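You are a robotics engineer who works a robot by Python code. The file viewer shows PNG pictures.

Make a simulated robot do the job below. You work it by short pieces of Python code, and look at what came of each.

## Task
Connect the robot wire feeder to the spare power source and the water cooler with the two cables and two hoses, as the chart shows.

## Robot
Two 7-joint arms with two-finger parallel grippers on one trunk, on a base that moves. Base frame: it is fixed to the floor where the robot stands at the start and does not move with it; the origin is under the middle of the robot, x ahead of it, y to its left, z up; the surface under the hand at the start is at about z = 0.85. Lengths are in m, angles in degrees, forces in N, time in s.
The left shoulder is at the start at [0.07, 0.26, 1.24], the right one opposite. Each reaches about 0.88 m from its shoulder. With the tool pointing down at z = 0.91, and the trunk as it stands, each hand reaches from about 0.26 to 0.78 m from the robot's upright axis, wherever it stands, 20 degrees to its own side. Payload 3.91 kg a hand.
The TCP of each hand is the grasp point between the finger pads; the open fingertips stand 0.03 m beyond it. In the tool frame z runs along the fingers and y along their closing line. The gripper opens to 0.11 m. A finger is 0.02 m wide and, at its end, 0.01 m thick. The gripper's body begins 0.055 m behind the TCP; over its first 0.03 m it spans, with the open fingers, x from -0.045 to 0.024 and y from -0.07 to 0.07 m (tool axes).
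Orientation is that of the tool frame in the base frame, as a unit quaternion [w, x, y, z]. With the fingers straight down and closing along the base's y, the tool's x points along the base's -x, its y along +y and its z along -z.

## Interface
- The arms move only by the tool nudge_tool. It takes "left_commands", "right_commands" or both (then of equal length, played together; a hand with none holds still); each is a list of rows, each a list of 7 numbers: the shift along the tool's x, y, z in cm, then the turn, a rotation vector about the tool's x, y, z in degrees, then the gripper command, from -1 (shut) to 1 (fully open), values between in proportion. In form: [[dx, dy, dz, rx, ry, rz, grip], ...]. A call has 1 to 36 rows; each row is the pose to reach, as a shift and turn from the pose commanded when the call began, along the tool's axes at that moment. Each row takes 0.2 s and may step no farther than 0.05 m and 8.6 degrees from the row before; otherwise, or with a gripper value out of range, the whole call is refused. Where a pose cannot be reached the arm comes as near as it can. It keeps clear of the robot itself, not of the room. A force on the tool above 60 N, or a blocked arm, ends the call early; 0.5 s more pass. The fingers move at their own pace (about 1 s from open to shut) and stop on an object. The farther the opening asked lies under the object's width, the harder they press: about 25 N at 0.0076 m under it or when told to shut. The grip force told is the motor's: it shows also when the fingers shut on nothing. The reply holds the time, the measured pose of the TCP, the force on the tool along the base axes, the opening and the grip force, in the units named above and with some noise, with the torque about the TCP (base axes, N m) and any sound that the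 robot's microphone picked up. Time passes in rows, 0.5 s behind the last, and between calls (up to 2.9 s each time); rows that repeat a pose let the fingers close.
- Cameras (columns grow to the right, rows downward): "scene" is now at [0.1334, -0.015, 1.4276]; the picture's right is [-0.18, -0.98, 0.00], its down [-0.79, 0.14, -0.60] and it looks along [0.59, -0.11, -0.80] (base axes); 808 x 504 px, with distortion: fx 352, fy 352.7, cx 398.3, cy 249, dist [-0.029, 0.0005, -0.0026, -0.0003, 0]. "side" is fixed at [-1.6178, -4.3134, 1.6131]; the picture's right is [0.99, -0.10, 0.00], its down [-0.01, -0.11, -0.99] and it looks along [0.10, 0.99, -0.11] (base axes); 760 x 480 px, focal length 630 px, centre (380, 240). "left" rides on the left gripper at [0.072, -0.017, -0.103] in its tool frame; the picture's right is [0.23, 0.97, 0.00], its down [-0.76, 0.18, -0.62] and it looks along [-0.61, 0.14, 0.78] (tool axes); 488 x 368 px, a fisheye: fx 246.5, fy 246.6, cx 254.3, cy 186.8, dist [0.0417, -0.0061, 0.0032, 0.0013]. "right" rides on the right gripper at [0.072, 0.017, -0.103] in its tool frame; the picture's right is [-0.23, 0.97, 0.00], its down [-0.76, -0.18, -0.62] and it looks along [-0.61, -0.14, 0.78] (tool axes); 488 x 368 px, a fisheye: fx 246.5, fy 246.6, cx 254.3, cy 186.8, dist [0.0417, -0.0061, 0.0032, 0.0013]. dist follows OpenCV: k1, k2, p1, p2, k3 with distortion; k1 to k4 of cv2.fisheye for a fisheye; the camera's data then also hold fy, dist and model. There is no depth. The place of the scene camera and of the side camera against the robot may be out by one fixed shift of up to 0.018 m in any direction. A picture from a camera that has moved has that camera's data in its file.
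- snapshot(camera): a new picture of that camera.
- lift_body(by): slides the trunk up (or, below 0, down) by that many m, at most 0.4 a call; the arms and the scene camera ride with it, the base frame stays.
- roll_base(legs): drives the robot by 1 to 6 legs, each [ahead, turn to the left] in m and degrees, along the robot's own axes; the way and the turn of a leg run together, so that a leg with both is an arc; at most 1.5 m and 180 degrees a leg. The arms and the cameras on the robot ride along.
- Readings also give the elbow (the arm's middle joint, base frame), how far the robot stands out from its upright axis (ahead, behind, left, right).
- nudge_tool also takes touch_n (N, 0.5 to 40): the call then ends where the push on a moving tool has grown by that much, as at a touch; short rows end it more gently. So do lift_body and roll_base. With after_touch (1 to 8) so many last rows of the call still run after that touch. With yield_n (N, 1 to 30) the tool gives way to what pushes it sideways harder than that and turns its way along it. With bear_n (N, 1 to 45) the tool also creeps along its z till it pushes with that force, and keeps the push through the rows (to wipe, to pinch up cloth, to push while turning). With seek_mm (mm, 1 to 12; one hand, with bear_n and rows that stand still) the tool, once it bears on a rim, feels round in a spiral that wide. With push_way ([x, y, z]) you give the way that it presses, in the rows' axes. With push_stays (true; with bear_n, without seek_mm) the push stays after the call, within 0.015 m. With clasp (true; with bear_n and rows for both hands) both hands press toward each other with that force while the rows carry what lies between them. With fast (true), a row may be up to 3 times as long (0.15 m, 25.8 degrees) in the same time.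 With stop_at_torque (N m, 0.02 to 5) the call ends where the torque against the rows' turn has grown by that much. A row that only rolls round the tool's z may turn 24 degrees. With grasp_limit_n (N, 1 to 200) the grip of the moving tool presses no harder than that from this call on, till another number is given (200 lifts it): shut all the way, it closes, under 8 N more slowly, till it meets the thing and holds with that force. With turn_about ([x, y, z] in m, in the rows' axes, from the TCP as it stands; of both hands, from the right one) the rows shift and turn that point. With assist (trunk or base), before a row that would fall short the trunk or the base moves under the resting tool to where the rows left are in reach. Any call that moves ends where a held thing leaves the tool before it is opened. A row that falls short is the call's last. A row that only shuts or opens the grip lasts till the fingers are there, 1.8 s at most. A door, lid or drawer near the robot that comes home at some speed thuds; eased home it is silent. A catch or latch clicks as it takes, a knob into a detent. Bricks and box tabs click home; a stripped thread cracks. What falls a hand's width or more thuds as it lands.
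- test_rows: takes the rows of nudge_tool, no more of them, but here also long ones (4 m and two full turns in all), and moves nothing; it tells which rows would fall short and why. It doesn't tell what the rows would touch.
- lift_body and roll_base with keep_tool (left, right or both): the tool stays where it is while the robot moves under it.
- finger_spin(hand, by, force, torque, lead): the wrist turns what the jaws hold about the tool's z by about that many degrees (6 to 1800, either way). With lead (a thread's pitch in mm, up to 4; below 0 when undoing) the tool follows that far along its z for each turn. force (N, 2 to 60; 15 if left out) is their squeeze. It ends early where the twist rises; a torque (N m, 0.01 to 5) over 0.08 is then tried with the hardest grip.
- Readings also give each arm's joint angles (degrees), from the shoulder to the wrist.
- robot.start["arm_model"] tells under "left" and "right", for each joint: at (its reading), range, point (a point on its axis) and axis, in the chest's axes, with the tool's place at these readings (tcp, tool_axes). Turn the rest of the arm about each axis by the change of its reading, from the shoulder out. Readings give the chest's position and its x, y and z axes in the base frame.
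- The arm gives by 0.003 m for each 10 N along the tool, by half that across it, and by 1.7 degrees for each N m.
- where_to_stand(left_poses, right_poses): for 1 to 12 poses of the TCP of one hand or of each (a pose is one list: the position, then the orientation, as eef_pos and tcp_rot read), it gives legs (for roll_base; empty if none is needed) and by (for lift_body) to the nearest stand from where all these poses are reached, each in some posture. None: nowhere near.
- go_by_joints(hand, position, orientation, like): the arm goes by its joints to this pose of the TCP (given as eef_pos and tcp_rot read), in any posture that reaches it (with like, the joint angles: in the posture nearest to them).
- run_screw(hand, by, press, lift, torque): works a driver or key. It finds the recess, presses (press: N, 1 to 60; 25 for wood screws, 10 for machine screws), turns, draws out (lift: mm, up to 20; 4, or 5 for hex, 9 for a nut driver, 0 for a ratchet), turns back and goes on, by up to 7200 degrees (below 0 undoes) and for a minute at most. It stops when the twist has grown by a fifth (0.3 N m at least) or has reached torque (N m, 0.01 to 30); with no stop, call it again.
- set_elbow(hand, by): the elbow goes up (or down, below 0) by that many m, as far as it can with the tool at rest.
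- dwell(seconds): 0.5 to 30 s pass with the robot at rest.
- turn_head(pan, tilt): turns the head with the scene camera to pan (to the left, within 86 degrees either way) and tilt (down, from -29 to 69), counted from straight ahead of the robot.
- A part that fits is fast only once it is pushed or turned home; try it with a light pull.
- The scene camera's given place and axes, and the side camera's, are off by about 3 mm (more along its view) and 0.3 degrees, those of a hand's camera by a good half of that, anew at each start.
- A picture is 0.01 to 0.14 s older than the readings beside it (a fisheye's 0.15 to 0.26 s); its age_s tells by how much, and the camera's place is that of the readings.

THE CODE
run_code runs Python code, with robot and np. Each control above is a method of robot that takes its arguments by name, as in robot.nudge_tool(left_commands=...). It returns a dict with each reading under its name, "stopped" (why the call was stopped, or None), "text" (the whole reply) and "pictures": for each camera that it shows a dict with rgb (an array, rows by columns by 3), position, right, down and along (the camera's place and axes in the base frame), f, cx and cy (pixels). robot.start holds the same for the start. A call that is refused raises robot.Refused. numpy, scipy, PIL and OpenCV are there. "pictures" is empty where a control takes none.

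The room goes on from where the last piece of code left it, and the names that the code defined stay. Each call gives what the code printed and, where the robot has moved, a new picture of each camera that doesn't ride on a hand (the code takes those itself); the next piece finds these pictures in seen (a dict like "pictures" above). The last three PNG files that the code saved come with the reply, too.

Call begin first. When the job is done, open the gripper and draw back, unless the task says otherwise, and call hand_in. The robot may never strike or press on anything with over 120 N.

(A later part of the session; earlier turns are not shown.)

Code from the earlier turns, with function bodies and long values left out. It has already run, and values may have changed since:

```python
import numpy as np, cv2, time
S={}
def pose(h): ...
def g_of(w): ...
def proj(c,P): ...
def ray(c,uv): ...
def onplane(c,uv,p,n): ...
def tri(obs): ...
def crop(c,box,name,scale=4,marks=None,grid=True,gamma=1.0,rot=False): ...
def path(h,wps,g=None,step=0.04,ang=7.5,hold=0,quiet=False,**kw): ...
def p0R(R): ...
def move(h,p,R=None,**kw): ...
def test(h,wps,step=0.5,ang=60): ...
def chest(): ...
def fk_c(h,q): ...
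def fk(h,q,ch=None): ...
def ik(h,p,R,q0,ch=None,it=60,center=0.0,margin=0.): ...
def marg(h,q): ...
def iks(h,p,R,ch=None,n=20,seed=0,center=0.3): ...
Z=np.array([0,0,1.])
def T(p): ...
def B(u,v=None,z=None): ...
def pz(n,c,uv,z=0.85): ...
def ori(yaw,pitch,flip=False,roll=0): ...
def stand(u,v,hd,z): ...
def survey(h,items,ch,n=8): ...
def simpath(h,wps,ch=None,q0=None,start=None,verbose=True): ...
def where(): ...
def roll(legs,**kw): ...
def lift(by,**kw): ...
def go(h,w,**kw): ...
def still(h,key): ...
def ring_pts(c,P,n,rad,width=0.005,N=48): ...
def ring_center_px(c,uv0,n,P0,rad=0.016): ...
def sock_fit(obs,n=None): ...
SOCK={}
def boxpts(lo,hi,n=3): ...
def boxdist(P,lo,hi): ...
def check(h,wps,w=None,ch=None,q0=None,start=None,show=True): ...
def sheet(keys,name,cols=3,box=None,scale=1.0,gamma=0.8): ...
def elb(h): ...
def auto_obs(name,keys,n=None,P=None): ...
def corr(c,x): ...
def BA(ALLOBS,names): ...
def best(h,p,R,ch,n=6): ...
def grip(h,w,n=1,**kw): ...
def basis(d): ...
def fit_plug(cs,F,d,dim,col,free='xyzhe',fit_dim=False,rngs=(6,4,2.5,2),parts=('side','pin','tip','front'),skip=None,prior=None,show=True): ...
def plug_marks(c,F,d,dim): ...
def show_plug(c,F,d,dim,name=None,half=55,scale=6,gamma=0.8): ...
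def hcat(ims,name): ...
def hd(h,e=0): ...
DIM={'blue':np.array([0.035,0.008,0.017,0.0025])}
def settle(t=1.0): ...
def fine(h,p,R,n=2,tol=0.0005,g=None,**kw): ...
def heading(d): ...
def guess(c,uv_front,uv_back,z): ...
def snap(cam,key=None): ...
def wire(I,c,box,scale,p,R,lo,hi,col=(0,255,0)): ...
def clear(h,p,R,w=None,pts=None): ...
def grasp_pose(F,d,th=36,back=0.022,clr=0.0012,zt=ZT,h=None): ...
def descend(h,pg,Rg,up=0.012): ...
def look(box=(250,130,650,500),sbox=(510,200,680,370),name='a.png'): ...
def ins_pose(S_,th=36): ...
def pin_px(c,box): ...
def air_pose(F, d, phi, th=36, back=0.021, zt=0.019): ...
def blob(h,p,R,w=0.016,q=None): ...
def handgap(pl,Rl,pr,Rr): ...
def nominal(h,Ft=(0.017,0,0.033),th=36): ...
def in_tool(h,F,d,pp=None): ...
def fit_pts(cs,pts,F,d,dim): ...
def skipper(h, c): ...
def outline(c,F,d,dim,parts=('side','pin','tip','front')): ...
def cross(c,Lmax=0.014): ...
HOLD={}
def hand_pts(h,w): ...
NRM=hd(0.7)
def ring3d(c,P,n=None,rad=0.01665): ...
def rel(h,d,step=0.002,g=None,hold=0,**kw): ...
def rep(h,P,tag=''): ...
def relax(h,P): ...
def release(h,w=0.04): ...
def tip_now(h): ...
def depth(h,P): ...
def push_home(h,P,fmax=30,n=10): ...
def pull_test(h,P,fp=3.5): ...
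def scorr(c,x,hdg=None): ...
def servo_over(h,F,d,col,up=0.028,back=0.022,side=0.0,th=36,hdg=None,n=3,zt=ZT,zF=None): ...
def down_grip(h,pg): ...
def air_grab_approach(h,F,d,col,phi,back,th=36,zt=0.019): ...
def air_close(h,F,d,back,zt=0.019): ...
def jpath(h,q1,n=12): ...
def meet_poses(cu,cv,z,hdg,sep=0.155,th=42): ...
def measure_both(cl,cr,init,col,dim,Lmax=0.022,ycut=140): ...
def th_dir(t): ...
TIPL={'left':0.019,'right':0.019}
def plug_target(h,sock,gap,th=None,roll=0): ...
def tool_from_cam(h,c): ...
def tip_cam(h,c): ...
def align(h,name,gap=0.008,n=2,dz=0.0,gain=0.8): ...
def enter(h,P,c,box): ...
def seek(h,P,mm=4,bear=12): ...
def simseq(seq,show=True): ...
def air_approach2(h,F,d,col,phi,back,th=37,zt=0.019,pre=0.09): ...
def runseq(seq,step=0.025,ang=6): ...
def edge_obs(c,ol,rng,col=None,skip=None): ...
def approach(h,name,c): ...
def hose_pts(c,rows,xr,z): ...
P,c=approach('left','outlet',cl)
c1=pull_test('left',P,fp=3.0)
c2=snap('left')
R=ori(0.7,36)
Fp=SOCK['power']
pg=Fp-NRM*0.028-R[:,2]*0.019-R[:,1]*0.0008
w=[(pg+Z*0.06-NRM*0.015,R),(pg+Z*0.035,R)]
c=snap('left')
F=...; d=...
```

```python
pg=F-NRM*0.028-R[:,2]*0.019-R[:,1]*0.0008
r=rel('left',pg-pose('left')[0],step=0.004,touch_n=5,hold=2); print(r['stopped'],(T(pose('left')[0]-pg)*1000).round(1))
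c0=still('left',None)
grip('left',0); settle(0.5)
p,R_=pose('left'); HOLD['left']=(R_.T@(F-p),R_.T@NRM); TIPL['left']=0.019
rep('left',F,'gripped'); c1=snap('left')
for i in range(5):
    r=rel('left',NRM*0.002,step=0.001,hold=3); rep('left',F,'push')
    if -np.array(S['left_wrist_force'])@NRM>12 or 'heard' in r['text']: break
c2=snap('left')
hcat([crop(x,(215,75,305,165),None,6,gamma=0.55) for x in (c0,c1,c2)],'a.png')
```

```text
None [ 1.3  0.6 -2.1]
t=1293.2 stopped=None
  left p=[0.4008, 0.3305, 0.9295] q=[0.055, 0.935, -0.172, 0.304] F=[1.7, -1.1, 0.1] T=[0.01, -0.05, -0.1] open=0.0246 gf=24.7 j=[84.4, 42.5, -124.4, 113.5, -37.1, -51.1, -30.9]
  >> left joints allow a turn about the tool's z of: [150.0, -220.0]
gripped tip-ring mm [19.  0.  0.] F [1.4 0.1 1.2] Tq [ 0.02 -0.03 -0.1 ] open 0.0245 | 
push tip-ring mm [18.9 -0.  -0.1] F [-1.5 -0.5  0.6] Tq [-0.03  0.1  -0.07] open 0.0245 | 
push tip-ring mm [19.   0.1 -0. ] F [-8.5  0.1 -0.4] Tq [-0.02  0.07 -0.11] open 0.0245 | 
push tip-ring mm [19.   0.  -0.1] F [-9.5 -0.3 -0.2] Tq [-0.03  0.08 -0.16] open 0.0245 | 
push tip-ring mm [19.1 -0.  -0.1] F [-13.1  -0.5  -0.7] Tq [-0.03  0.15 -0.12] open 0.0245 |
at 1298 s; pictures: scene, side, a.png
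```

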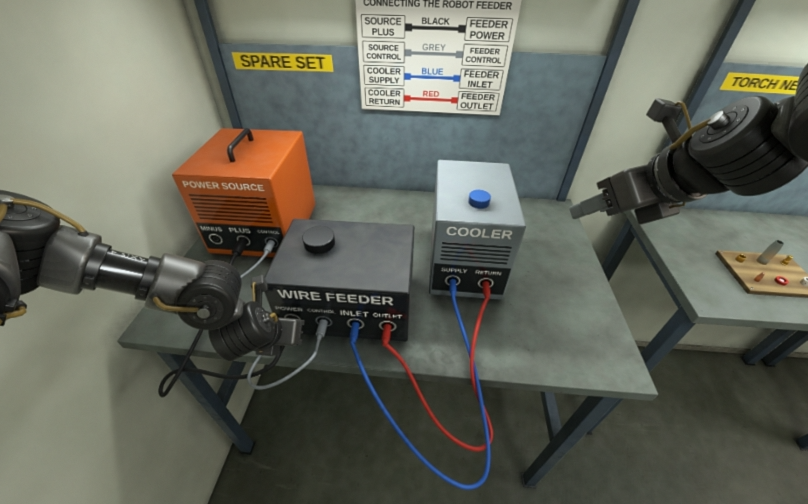

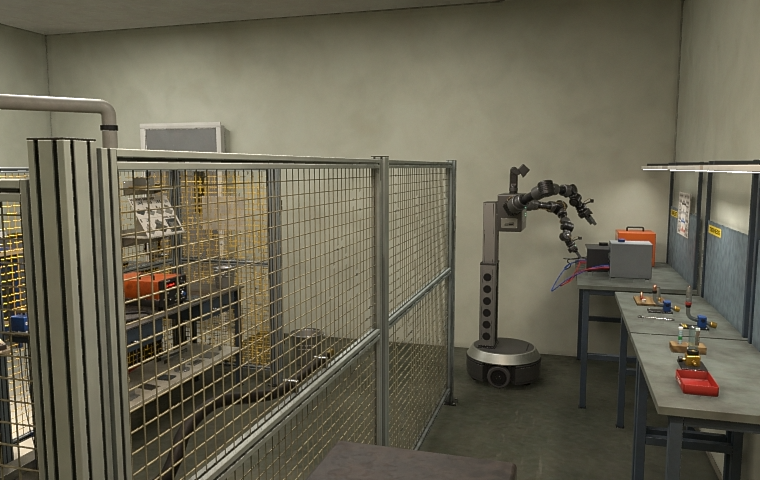

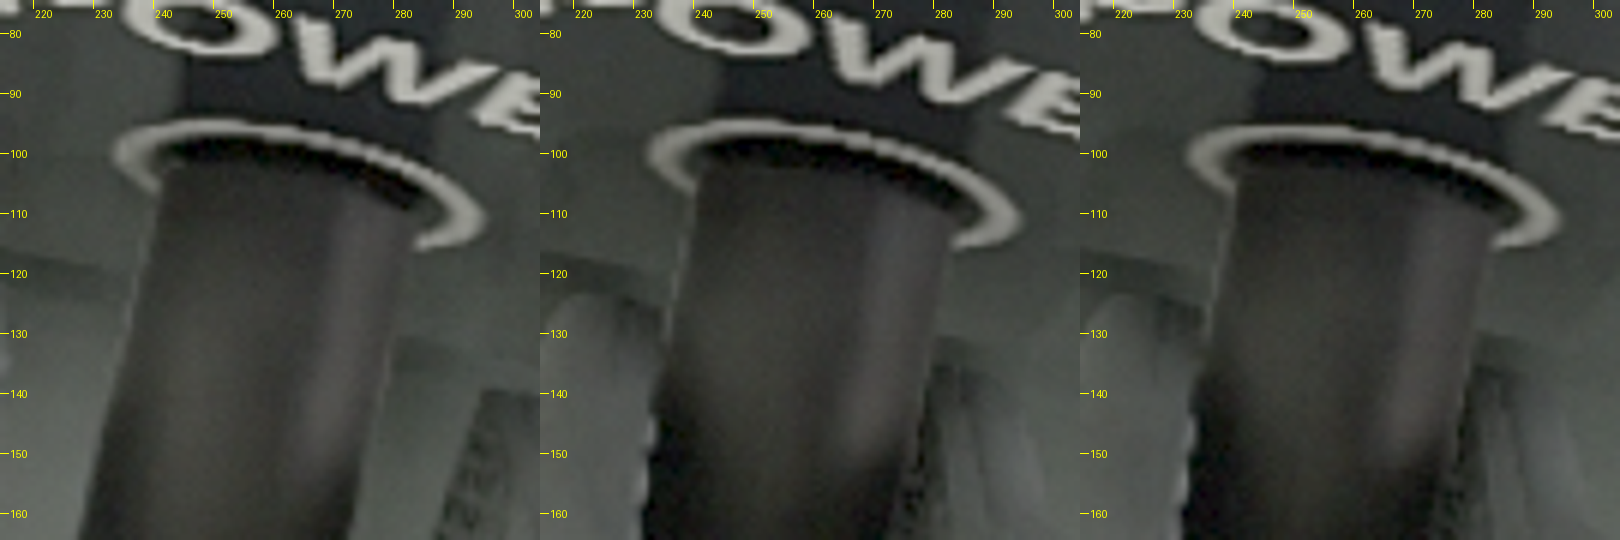

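```python
for i in range(14):
    r=rel('left',-NRM*0.002,step=0.001,hold=3); f=np.array(S['left_wrist_force'])@NRM
    if f>3.5 or 'heard' in r['text']: break
rep('left',F,'pull'); c1=snap('left')
rel('left',NRM*0.003,step=0.001,touch_n=10,hold=2); relax('left',F); c2=snap('left')
hcat([crop(x,(215,75,305,165),None,6,gamma=0.55) for x in (c1,c2)],'a.png')
```

```text
pull tip-ring mm [19.   0.3  2.5] F [ 5.9 -0.2 -0.1] Tq [ 0.02 -0.07 -0.16] open 0.0245 | 
relaxed tip-ring mm [19.   0.3  2.4] F [-0.3 -1.3 -0.4] Tq [-0.04 -0.03 -0.14] open 0.0245 |
at 1305 s; pictures: scene, side, a.png
```

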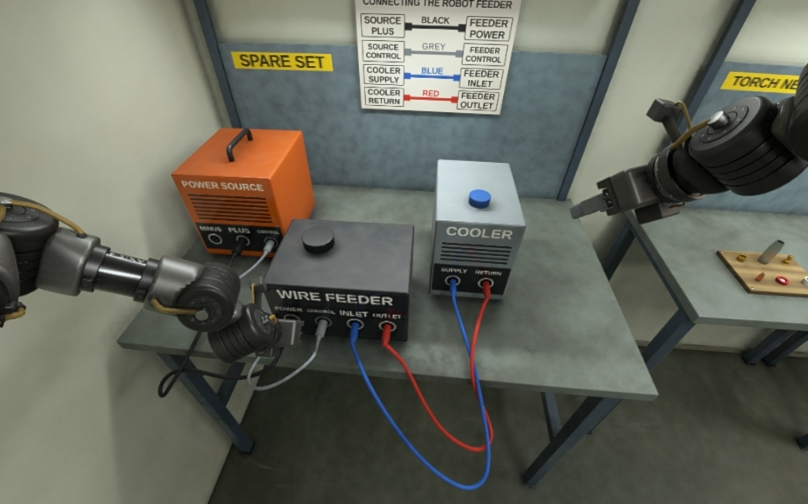

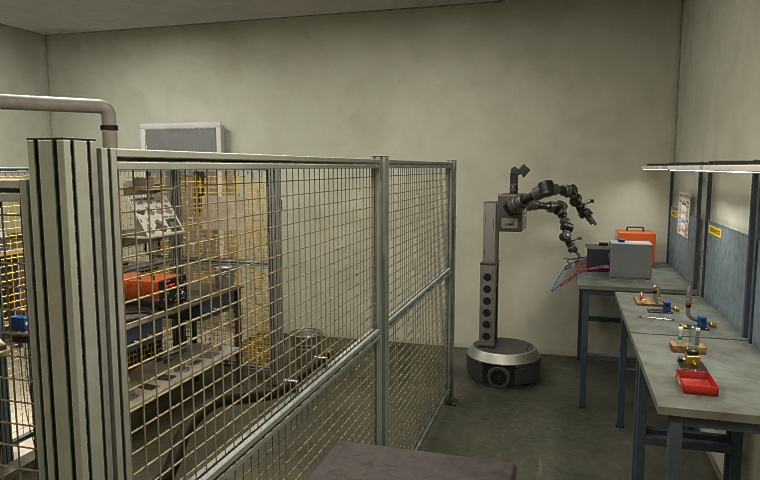

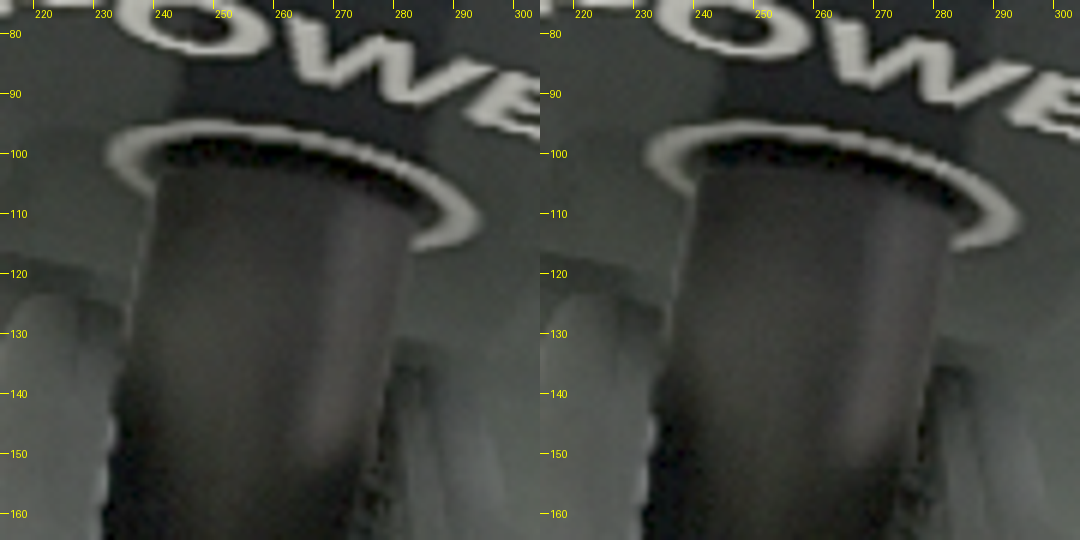

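```python
release('left',0.048)
R=pose('left')[1]
w=[(B(0.235,0.45,1.04),R),(B(0.27,0.44,1.20),ori(-5,50))]
simpath('left',w); check('left',w)
go('left',w[:1],step=0.012,touch_n=6,quiet=True); go('left',w[1:],step=0.02,ang=5); elb('left')
grip('left',0.10); grip('right',0.10)
settle(5)
cs=snap('scene'); cl=snap('left'); cr=snap('right')
for k,v in SOCK.items(): print(k,proj(cs,v).round(0))
crop(cs,(140,110,560,500),'a.png',3,gamma=0.8)
hcat([crop(cl,(0,0,488,368),None,1.7,gamma=0.8),crop(cr,(0,0,488,368),None,1.7,gamma=0.8)],'b.png')
```

```text
t=1306.2 stopped=None
  left p=[0.4013, 0.3306, 0.9301] q=[0.056, 0.935, -0.172, 0.304] F=[0.3, 0.3, 0.8] T=[0.0, -0.04, -0.01] open=0.0479 gf=0.1 j=[84.2, 42.8, -124.1, 113.3, -36.9, -50.9, -31.6]
  >> left joints allow a turn about the tool's z of: [150.0, -220.0]
opening 0.0479 gf 0.0
None
   [0.235 0.45  1.04 ] [  95.   44. -113.  128.  -68.  -45.   -7.] minmarg 16 err [0.    0.003] elbow [0.09 0.67 1.35]
   [0.27 0.44 1.2 ] [ 116.   47. -111.  134.  -70.  -38.   -9.] minmarg 10 err [0.    0.006] elbow [0.06 0.69 1.44]
clearance [(0.028, 'finger/feeder'), (0.076, 'body/feeder'), (0.101, 'wrist/feeder'), (0.11, 'cam/feeder')] q [ 116.   47. -110.  134.  -70.  -38.   -9.]
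t=1314.7 stopped=None
  left p=[0.4133, 0.309, 1.202] q=[0.096, 0.884, -0.205, 0.409] F=[-0.3, 0.9, -0.7] T=[0.01, 0.02, -0.01] open=0.0479 gf=0.0 j=[118.4, 45.2, -115.4, 133.2, -66.7, -38.0, -8.2]
  >> left joints allow a turn about the tool's z of: [160.0, -180.0]
left j [118.4, 45.2, -115.4, 133.2, -66.7, -38.0, -8.2] elbow [0.063 0.682 1.46 ] left extent v 0.775
t=1315.4 stopped=None
  left p=[0.4138, 0.3093, 1.199] q=[0.096, 0.883, -0.206, 0.412] F=[-0.5, -1.1, 0.7] T=[-0.02, 0.02, -0.01] open=0.1000 gf=0.1 j=[118.3, 45.1, -115.6, 133.6, -66.8, -38.8, -7.9]
  >> left joints allow a turn about the tool's z of: [160.0, -180.0]
t=1316.4 stopped=None
  right p=[0.2518, -0.1868, 1.2479] q=[-0.012, 0.941, 0.031, 0.338] F=[-0.7, 0.6, 0.1] T=[0.03, 0.01, 0.04] open=0.0997 gf=0.0 j=[122.1, 45.1, -113.6, 111.2, -50.3, -3.8, -50.4]
  >> right joints allow a turn about the tool's z of: [220.0, -130.0]
supply [452. 280.]
return [486. 283.]
outlet [388. 326.]
inlet [355. 323.]
fctl [323. 321.]
power [292. 319.]
plus [243. 240.]
sctl [272. 241.]
at 1321 s; pictures: scene, side, a.png, b.png
```

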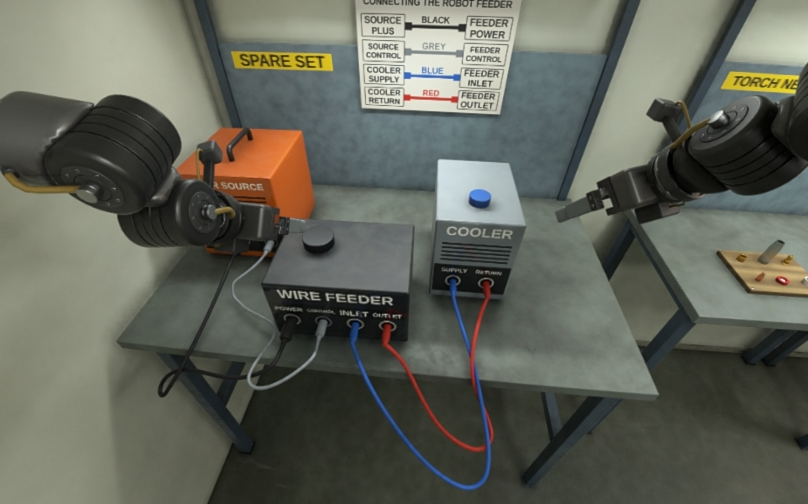

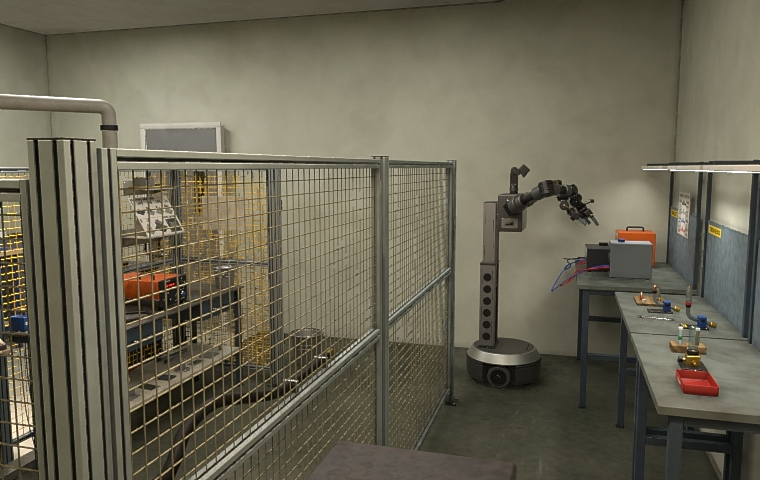

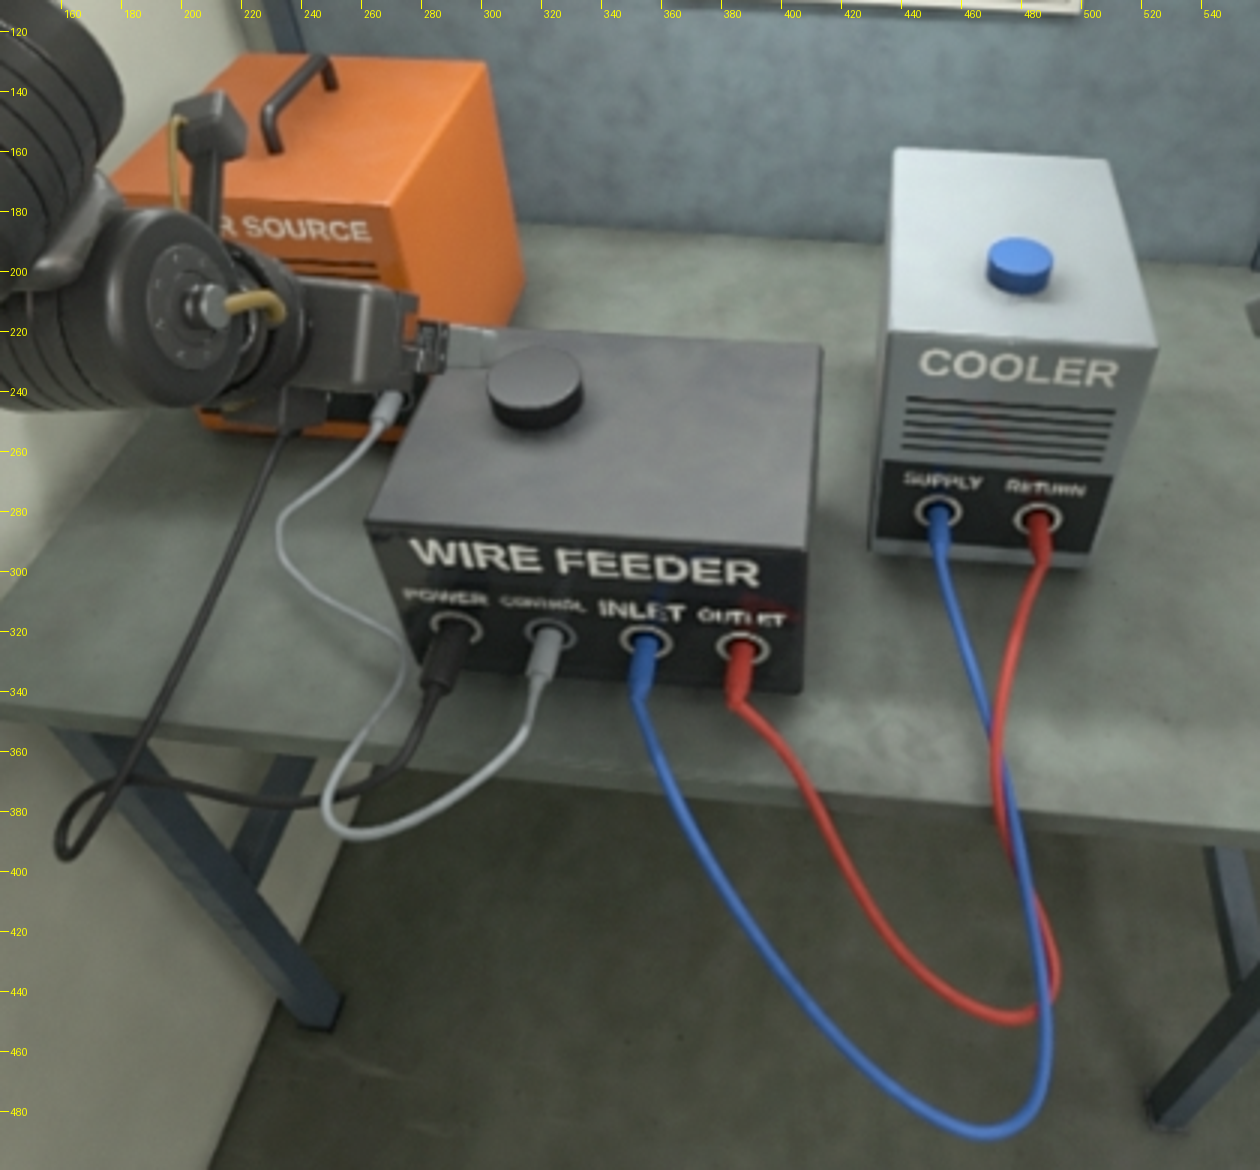

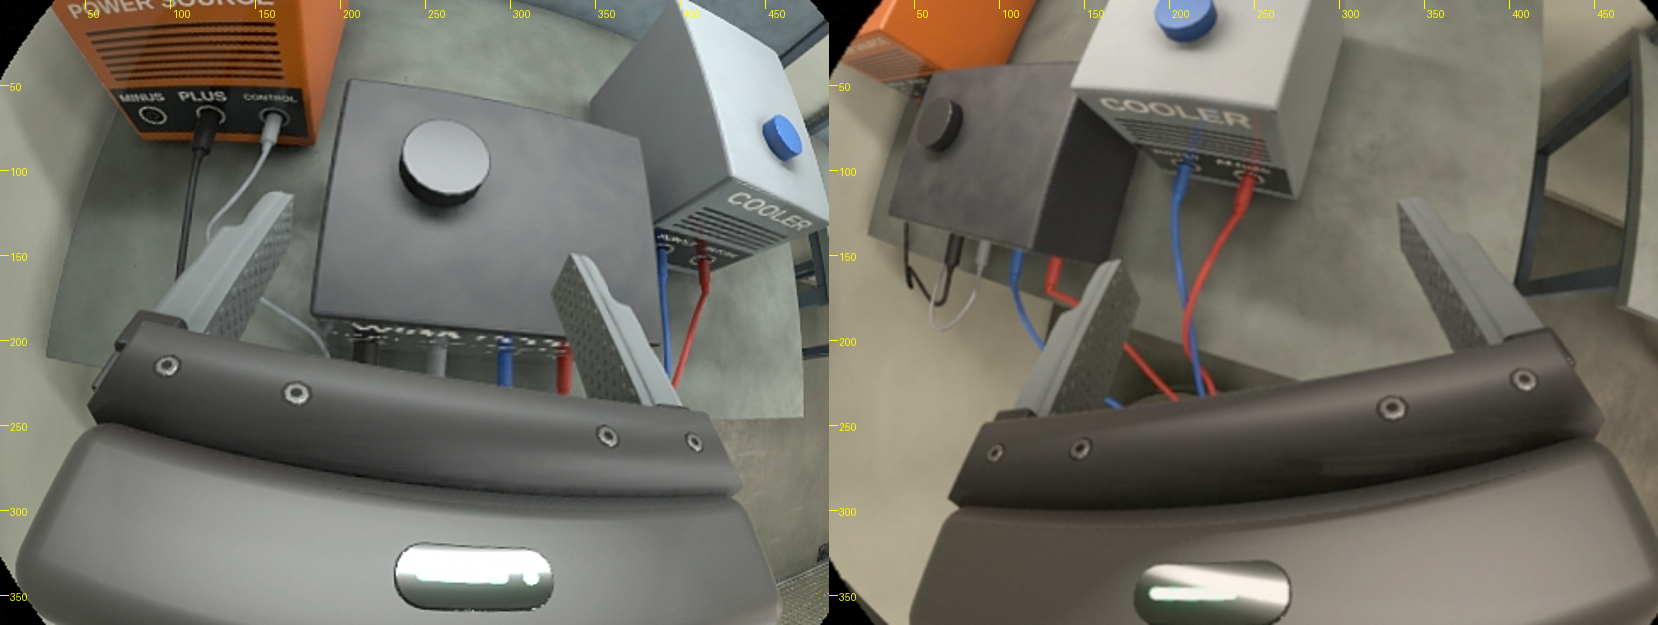

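```python
go('left',[(B(0.28,0.43,1.38),ori(-15,50))],step=0.02,ang=5,quiet=True); elb('left')
roll([[-0.15,0]],touch_n=15); settle(6)
cs=snap('scene')
crop(cs,(150,0,580,440),'a.png',2.7,gamma=0.8)
print(S['left_opening'],S['right_opening'],S['left_wrist_force'],S['right_wrist_force'])
```

```text
left j [136.9, 48.3, -104.5, 120.8, -67.9, -6.5, -27.6] elbow [-0.004  0.696  1.527] left extent v 0.785
t=1327.5 stopped=None
  left p=[0.2832, 0.357, 1.381] q=[0.132, 0.862, -0.284, 0.4] F=[0.0, -0.6, 0.0] T=[0.0, -0.05, -0.01] open=0.1000 gf=0.0 j=[136.9, 48.3, -104.6, 120.8, -67.8, -6.6, -27.5]
  right p=[0.1149, -0.1237, 1.2493] q=[-0.012, 0.941, 0.031, 0.338] F=[-0.1, -0.2, 0.3] T=[0.02, -0.01, 0.01] open=0.0997 gf=0.0 j=[122.3, 45.1, -113.6, 111.2, -50.5, -3.7, -50.3]
stand [-0.4422  0.1937 -2.7   ] chest z 1.3331
0.1 0.0997 [-0.2, 0.3, 0.0] [-0.9, 0.2, -0.1]
at 1333 s; pictures: scene, side, a.png
```

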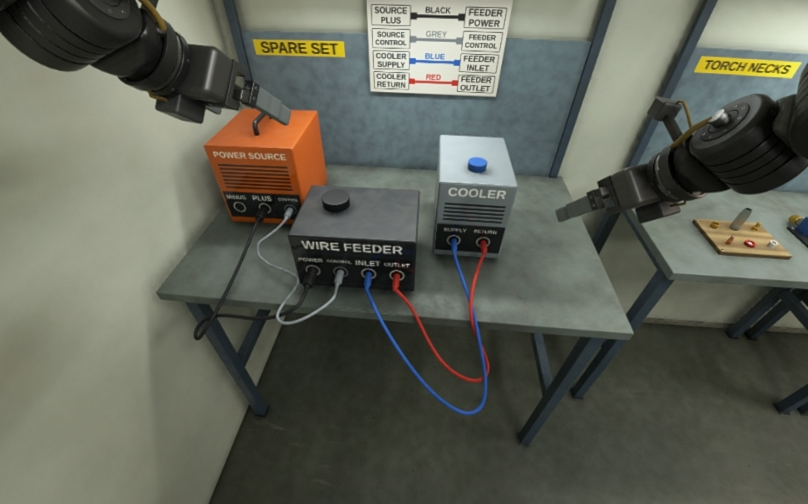

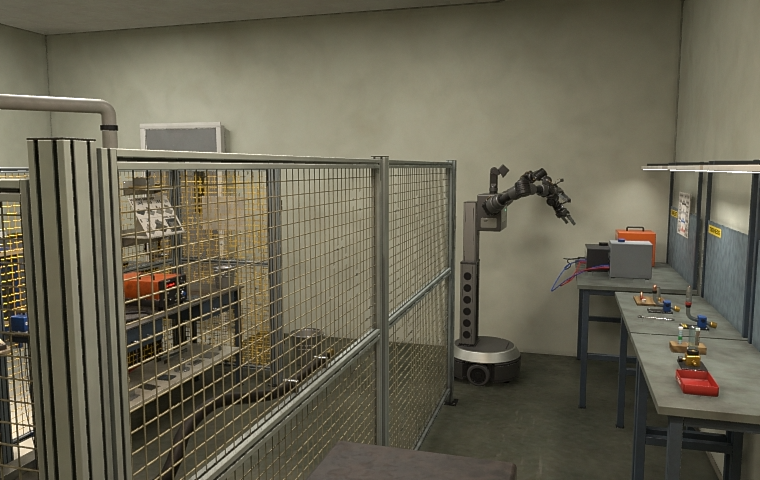

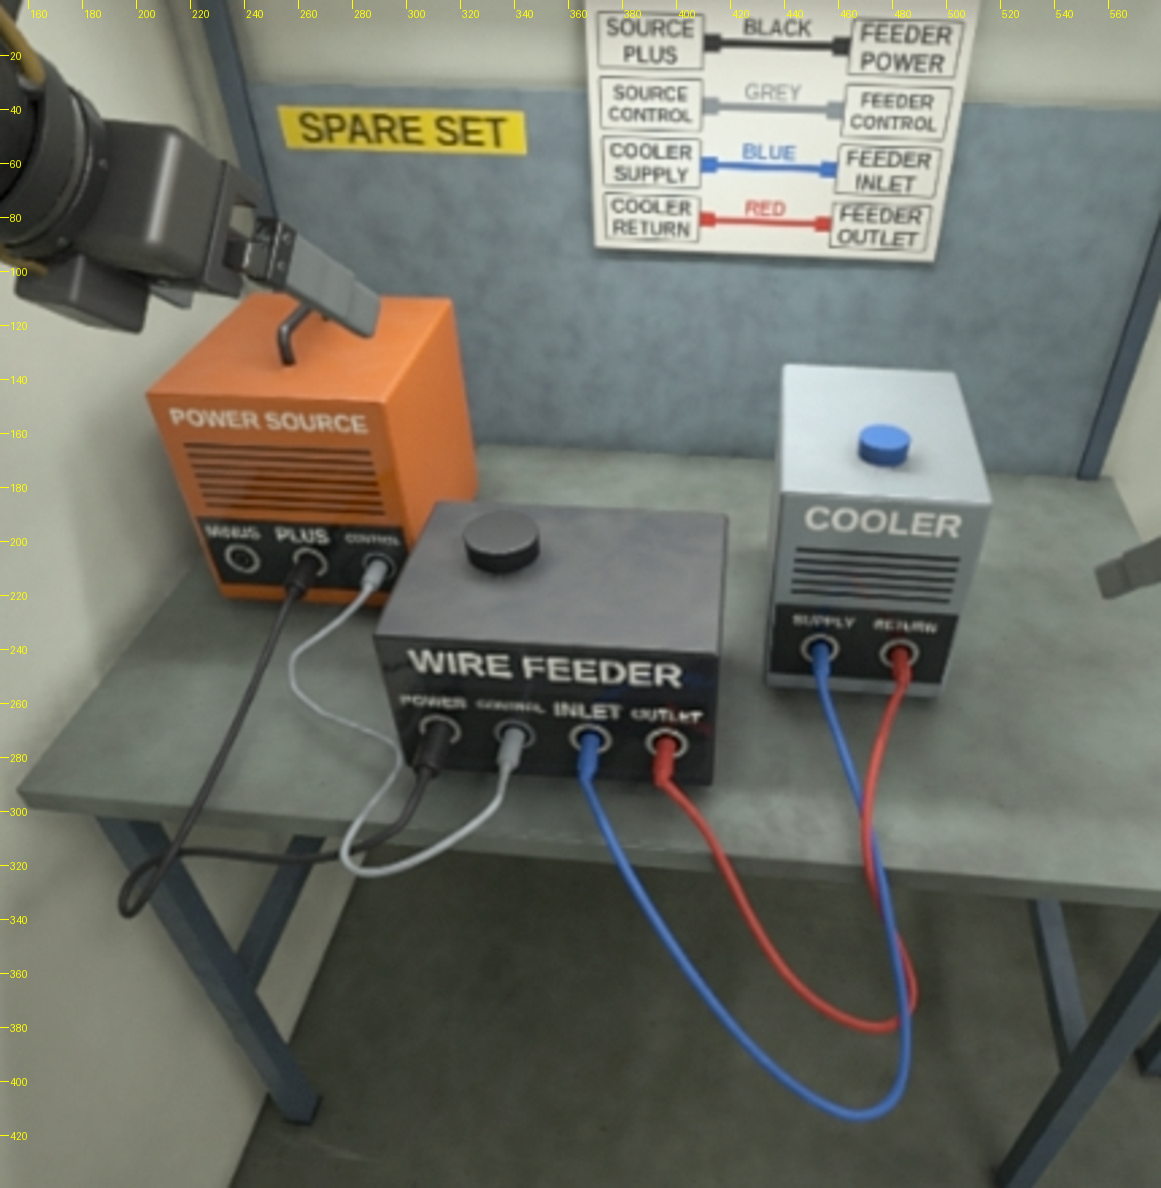

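Request:
hand_in()

```text
Handed in.
```

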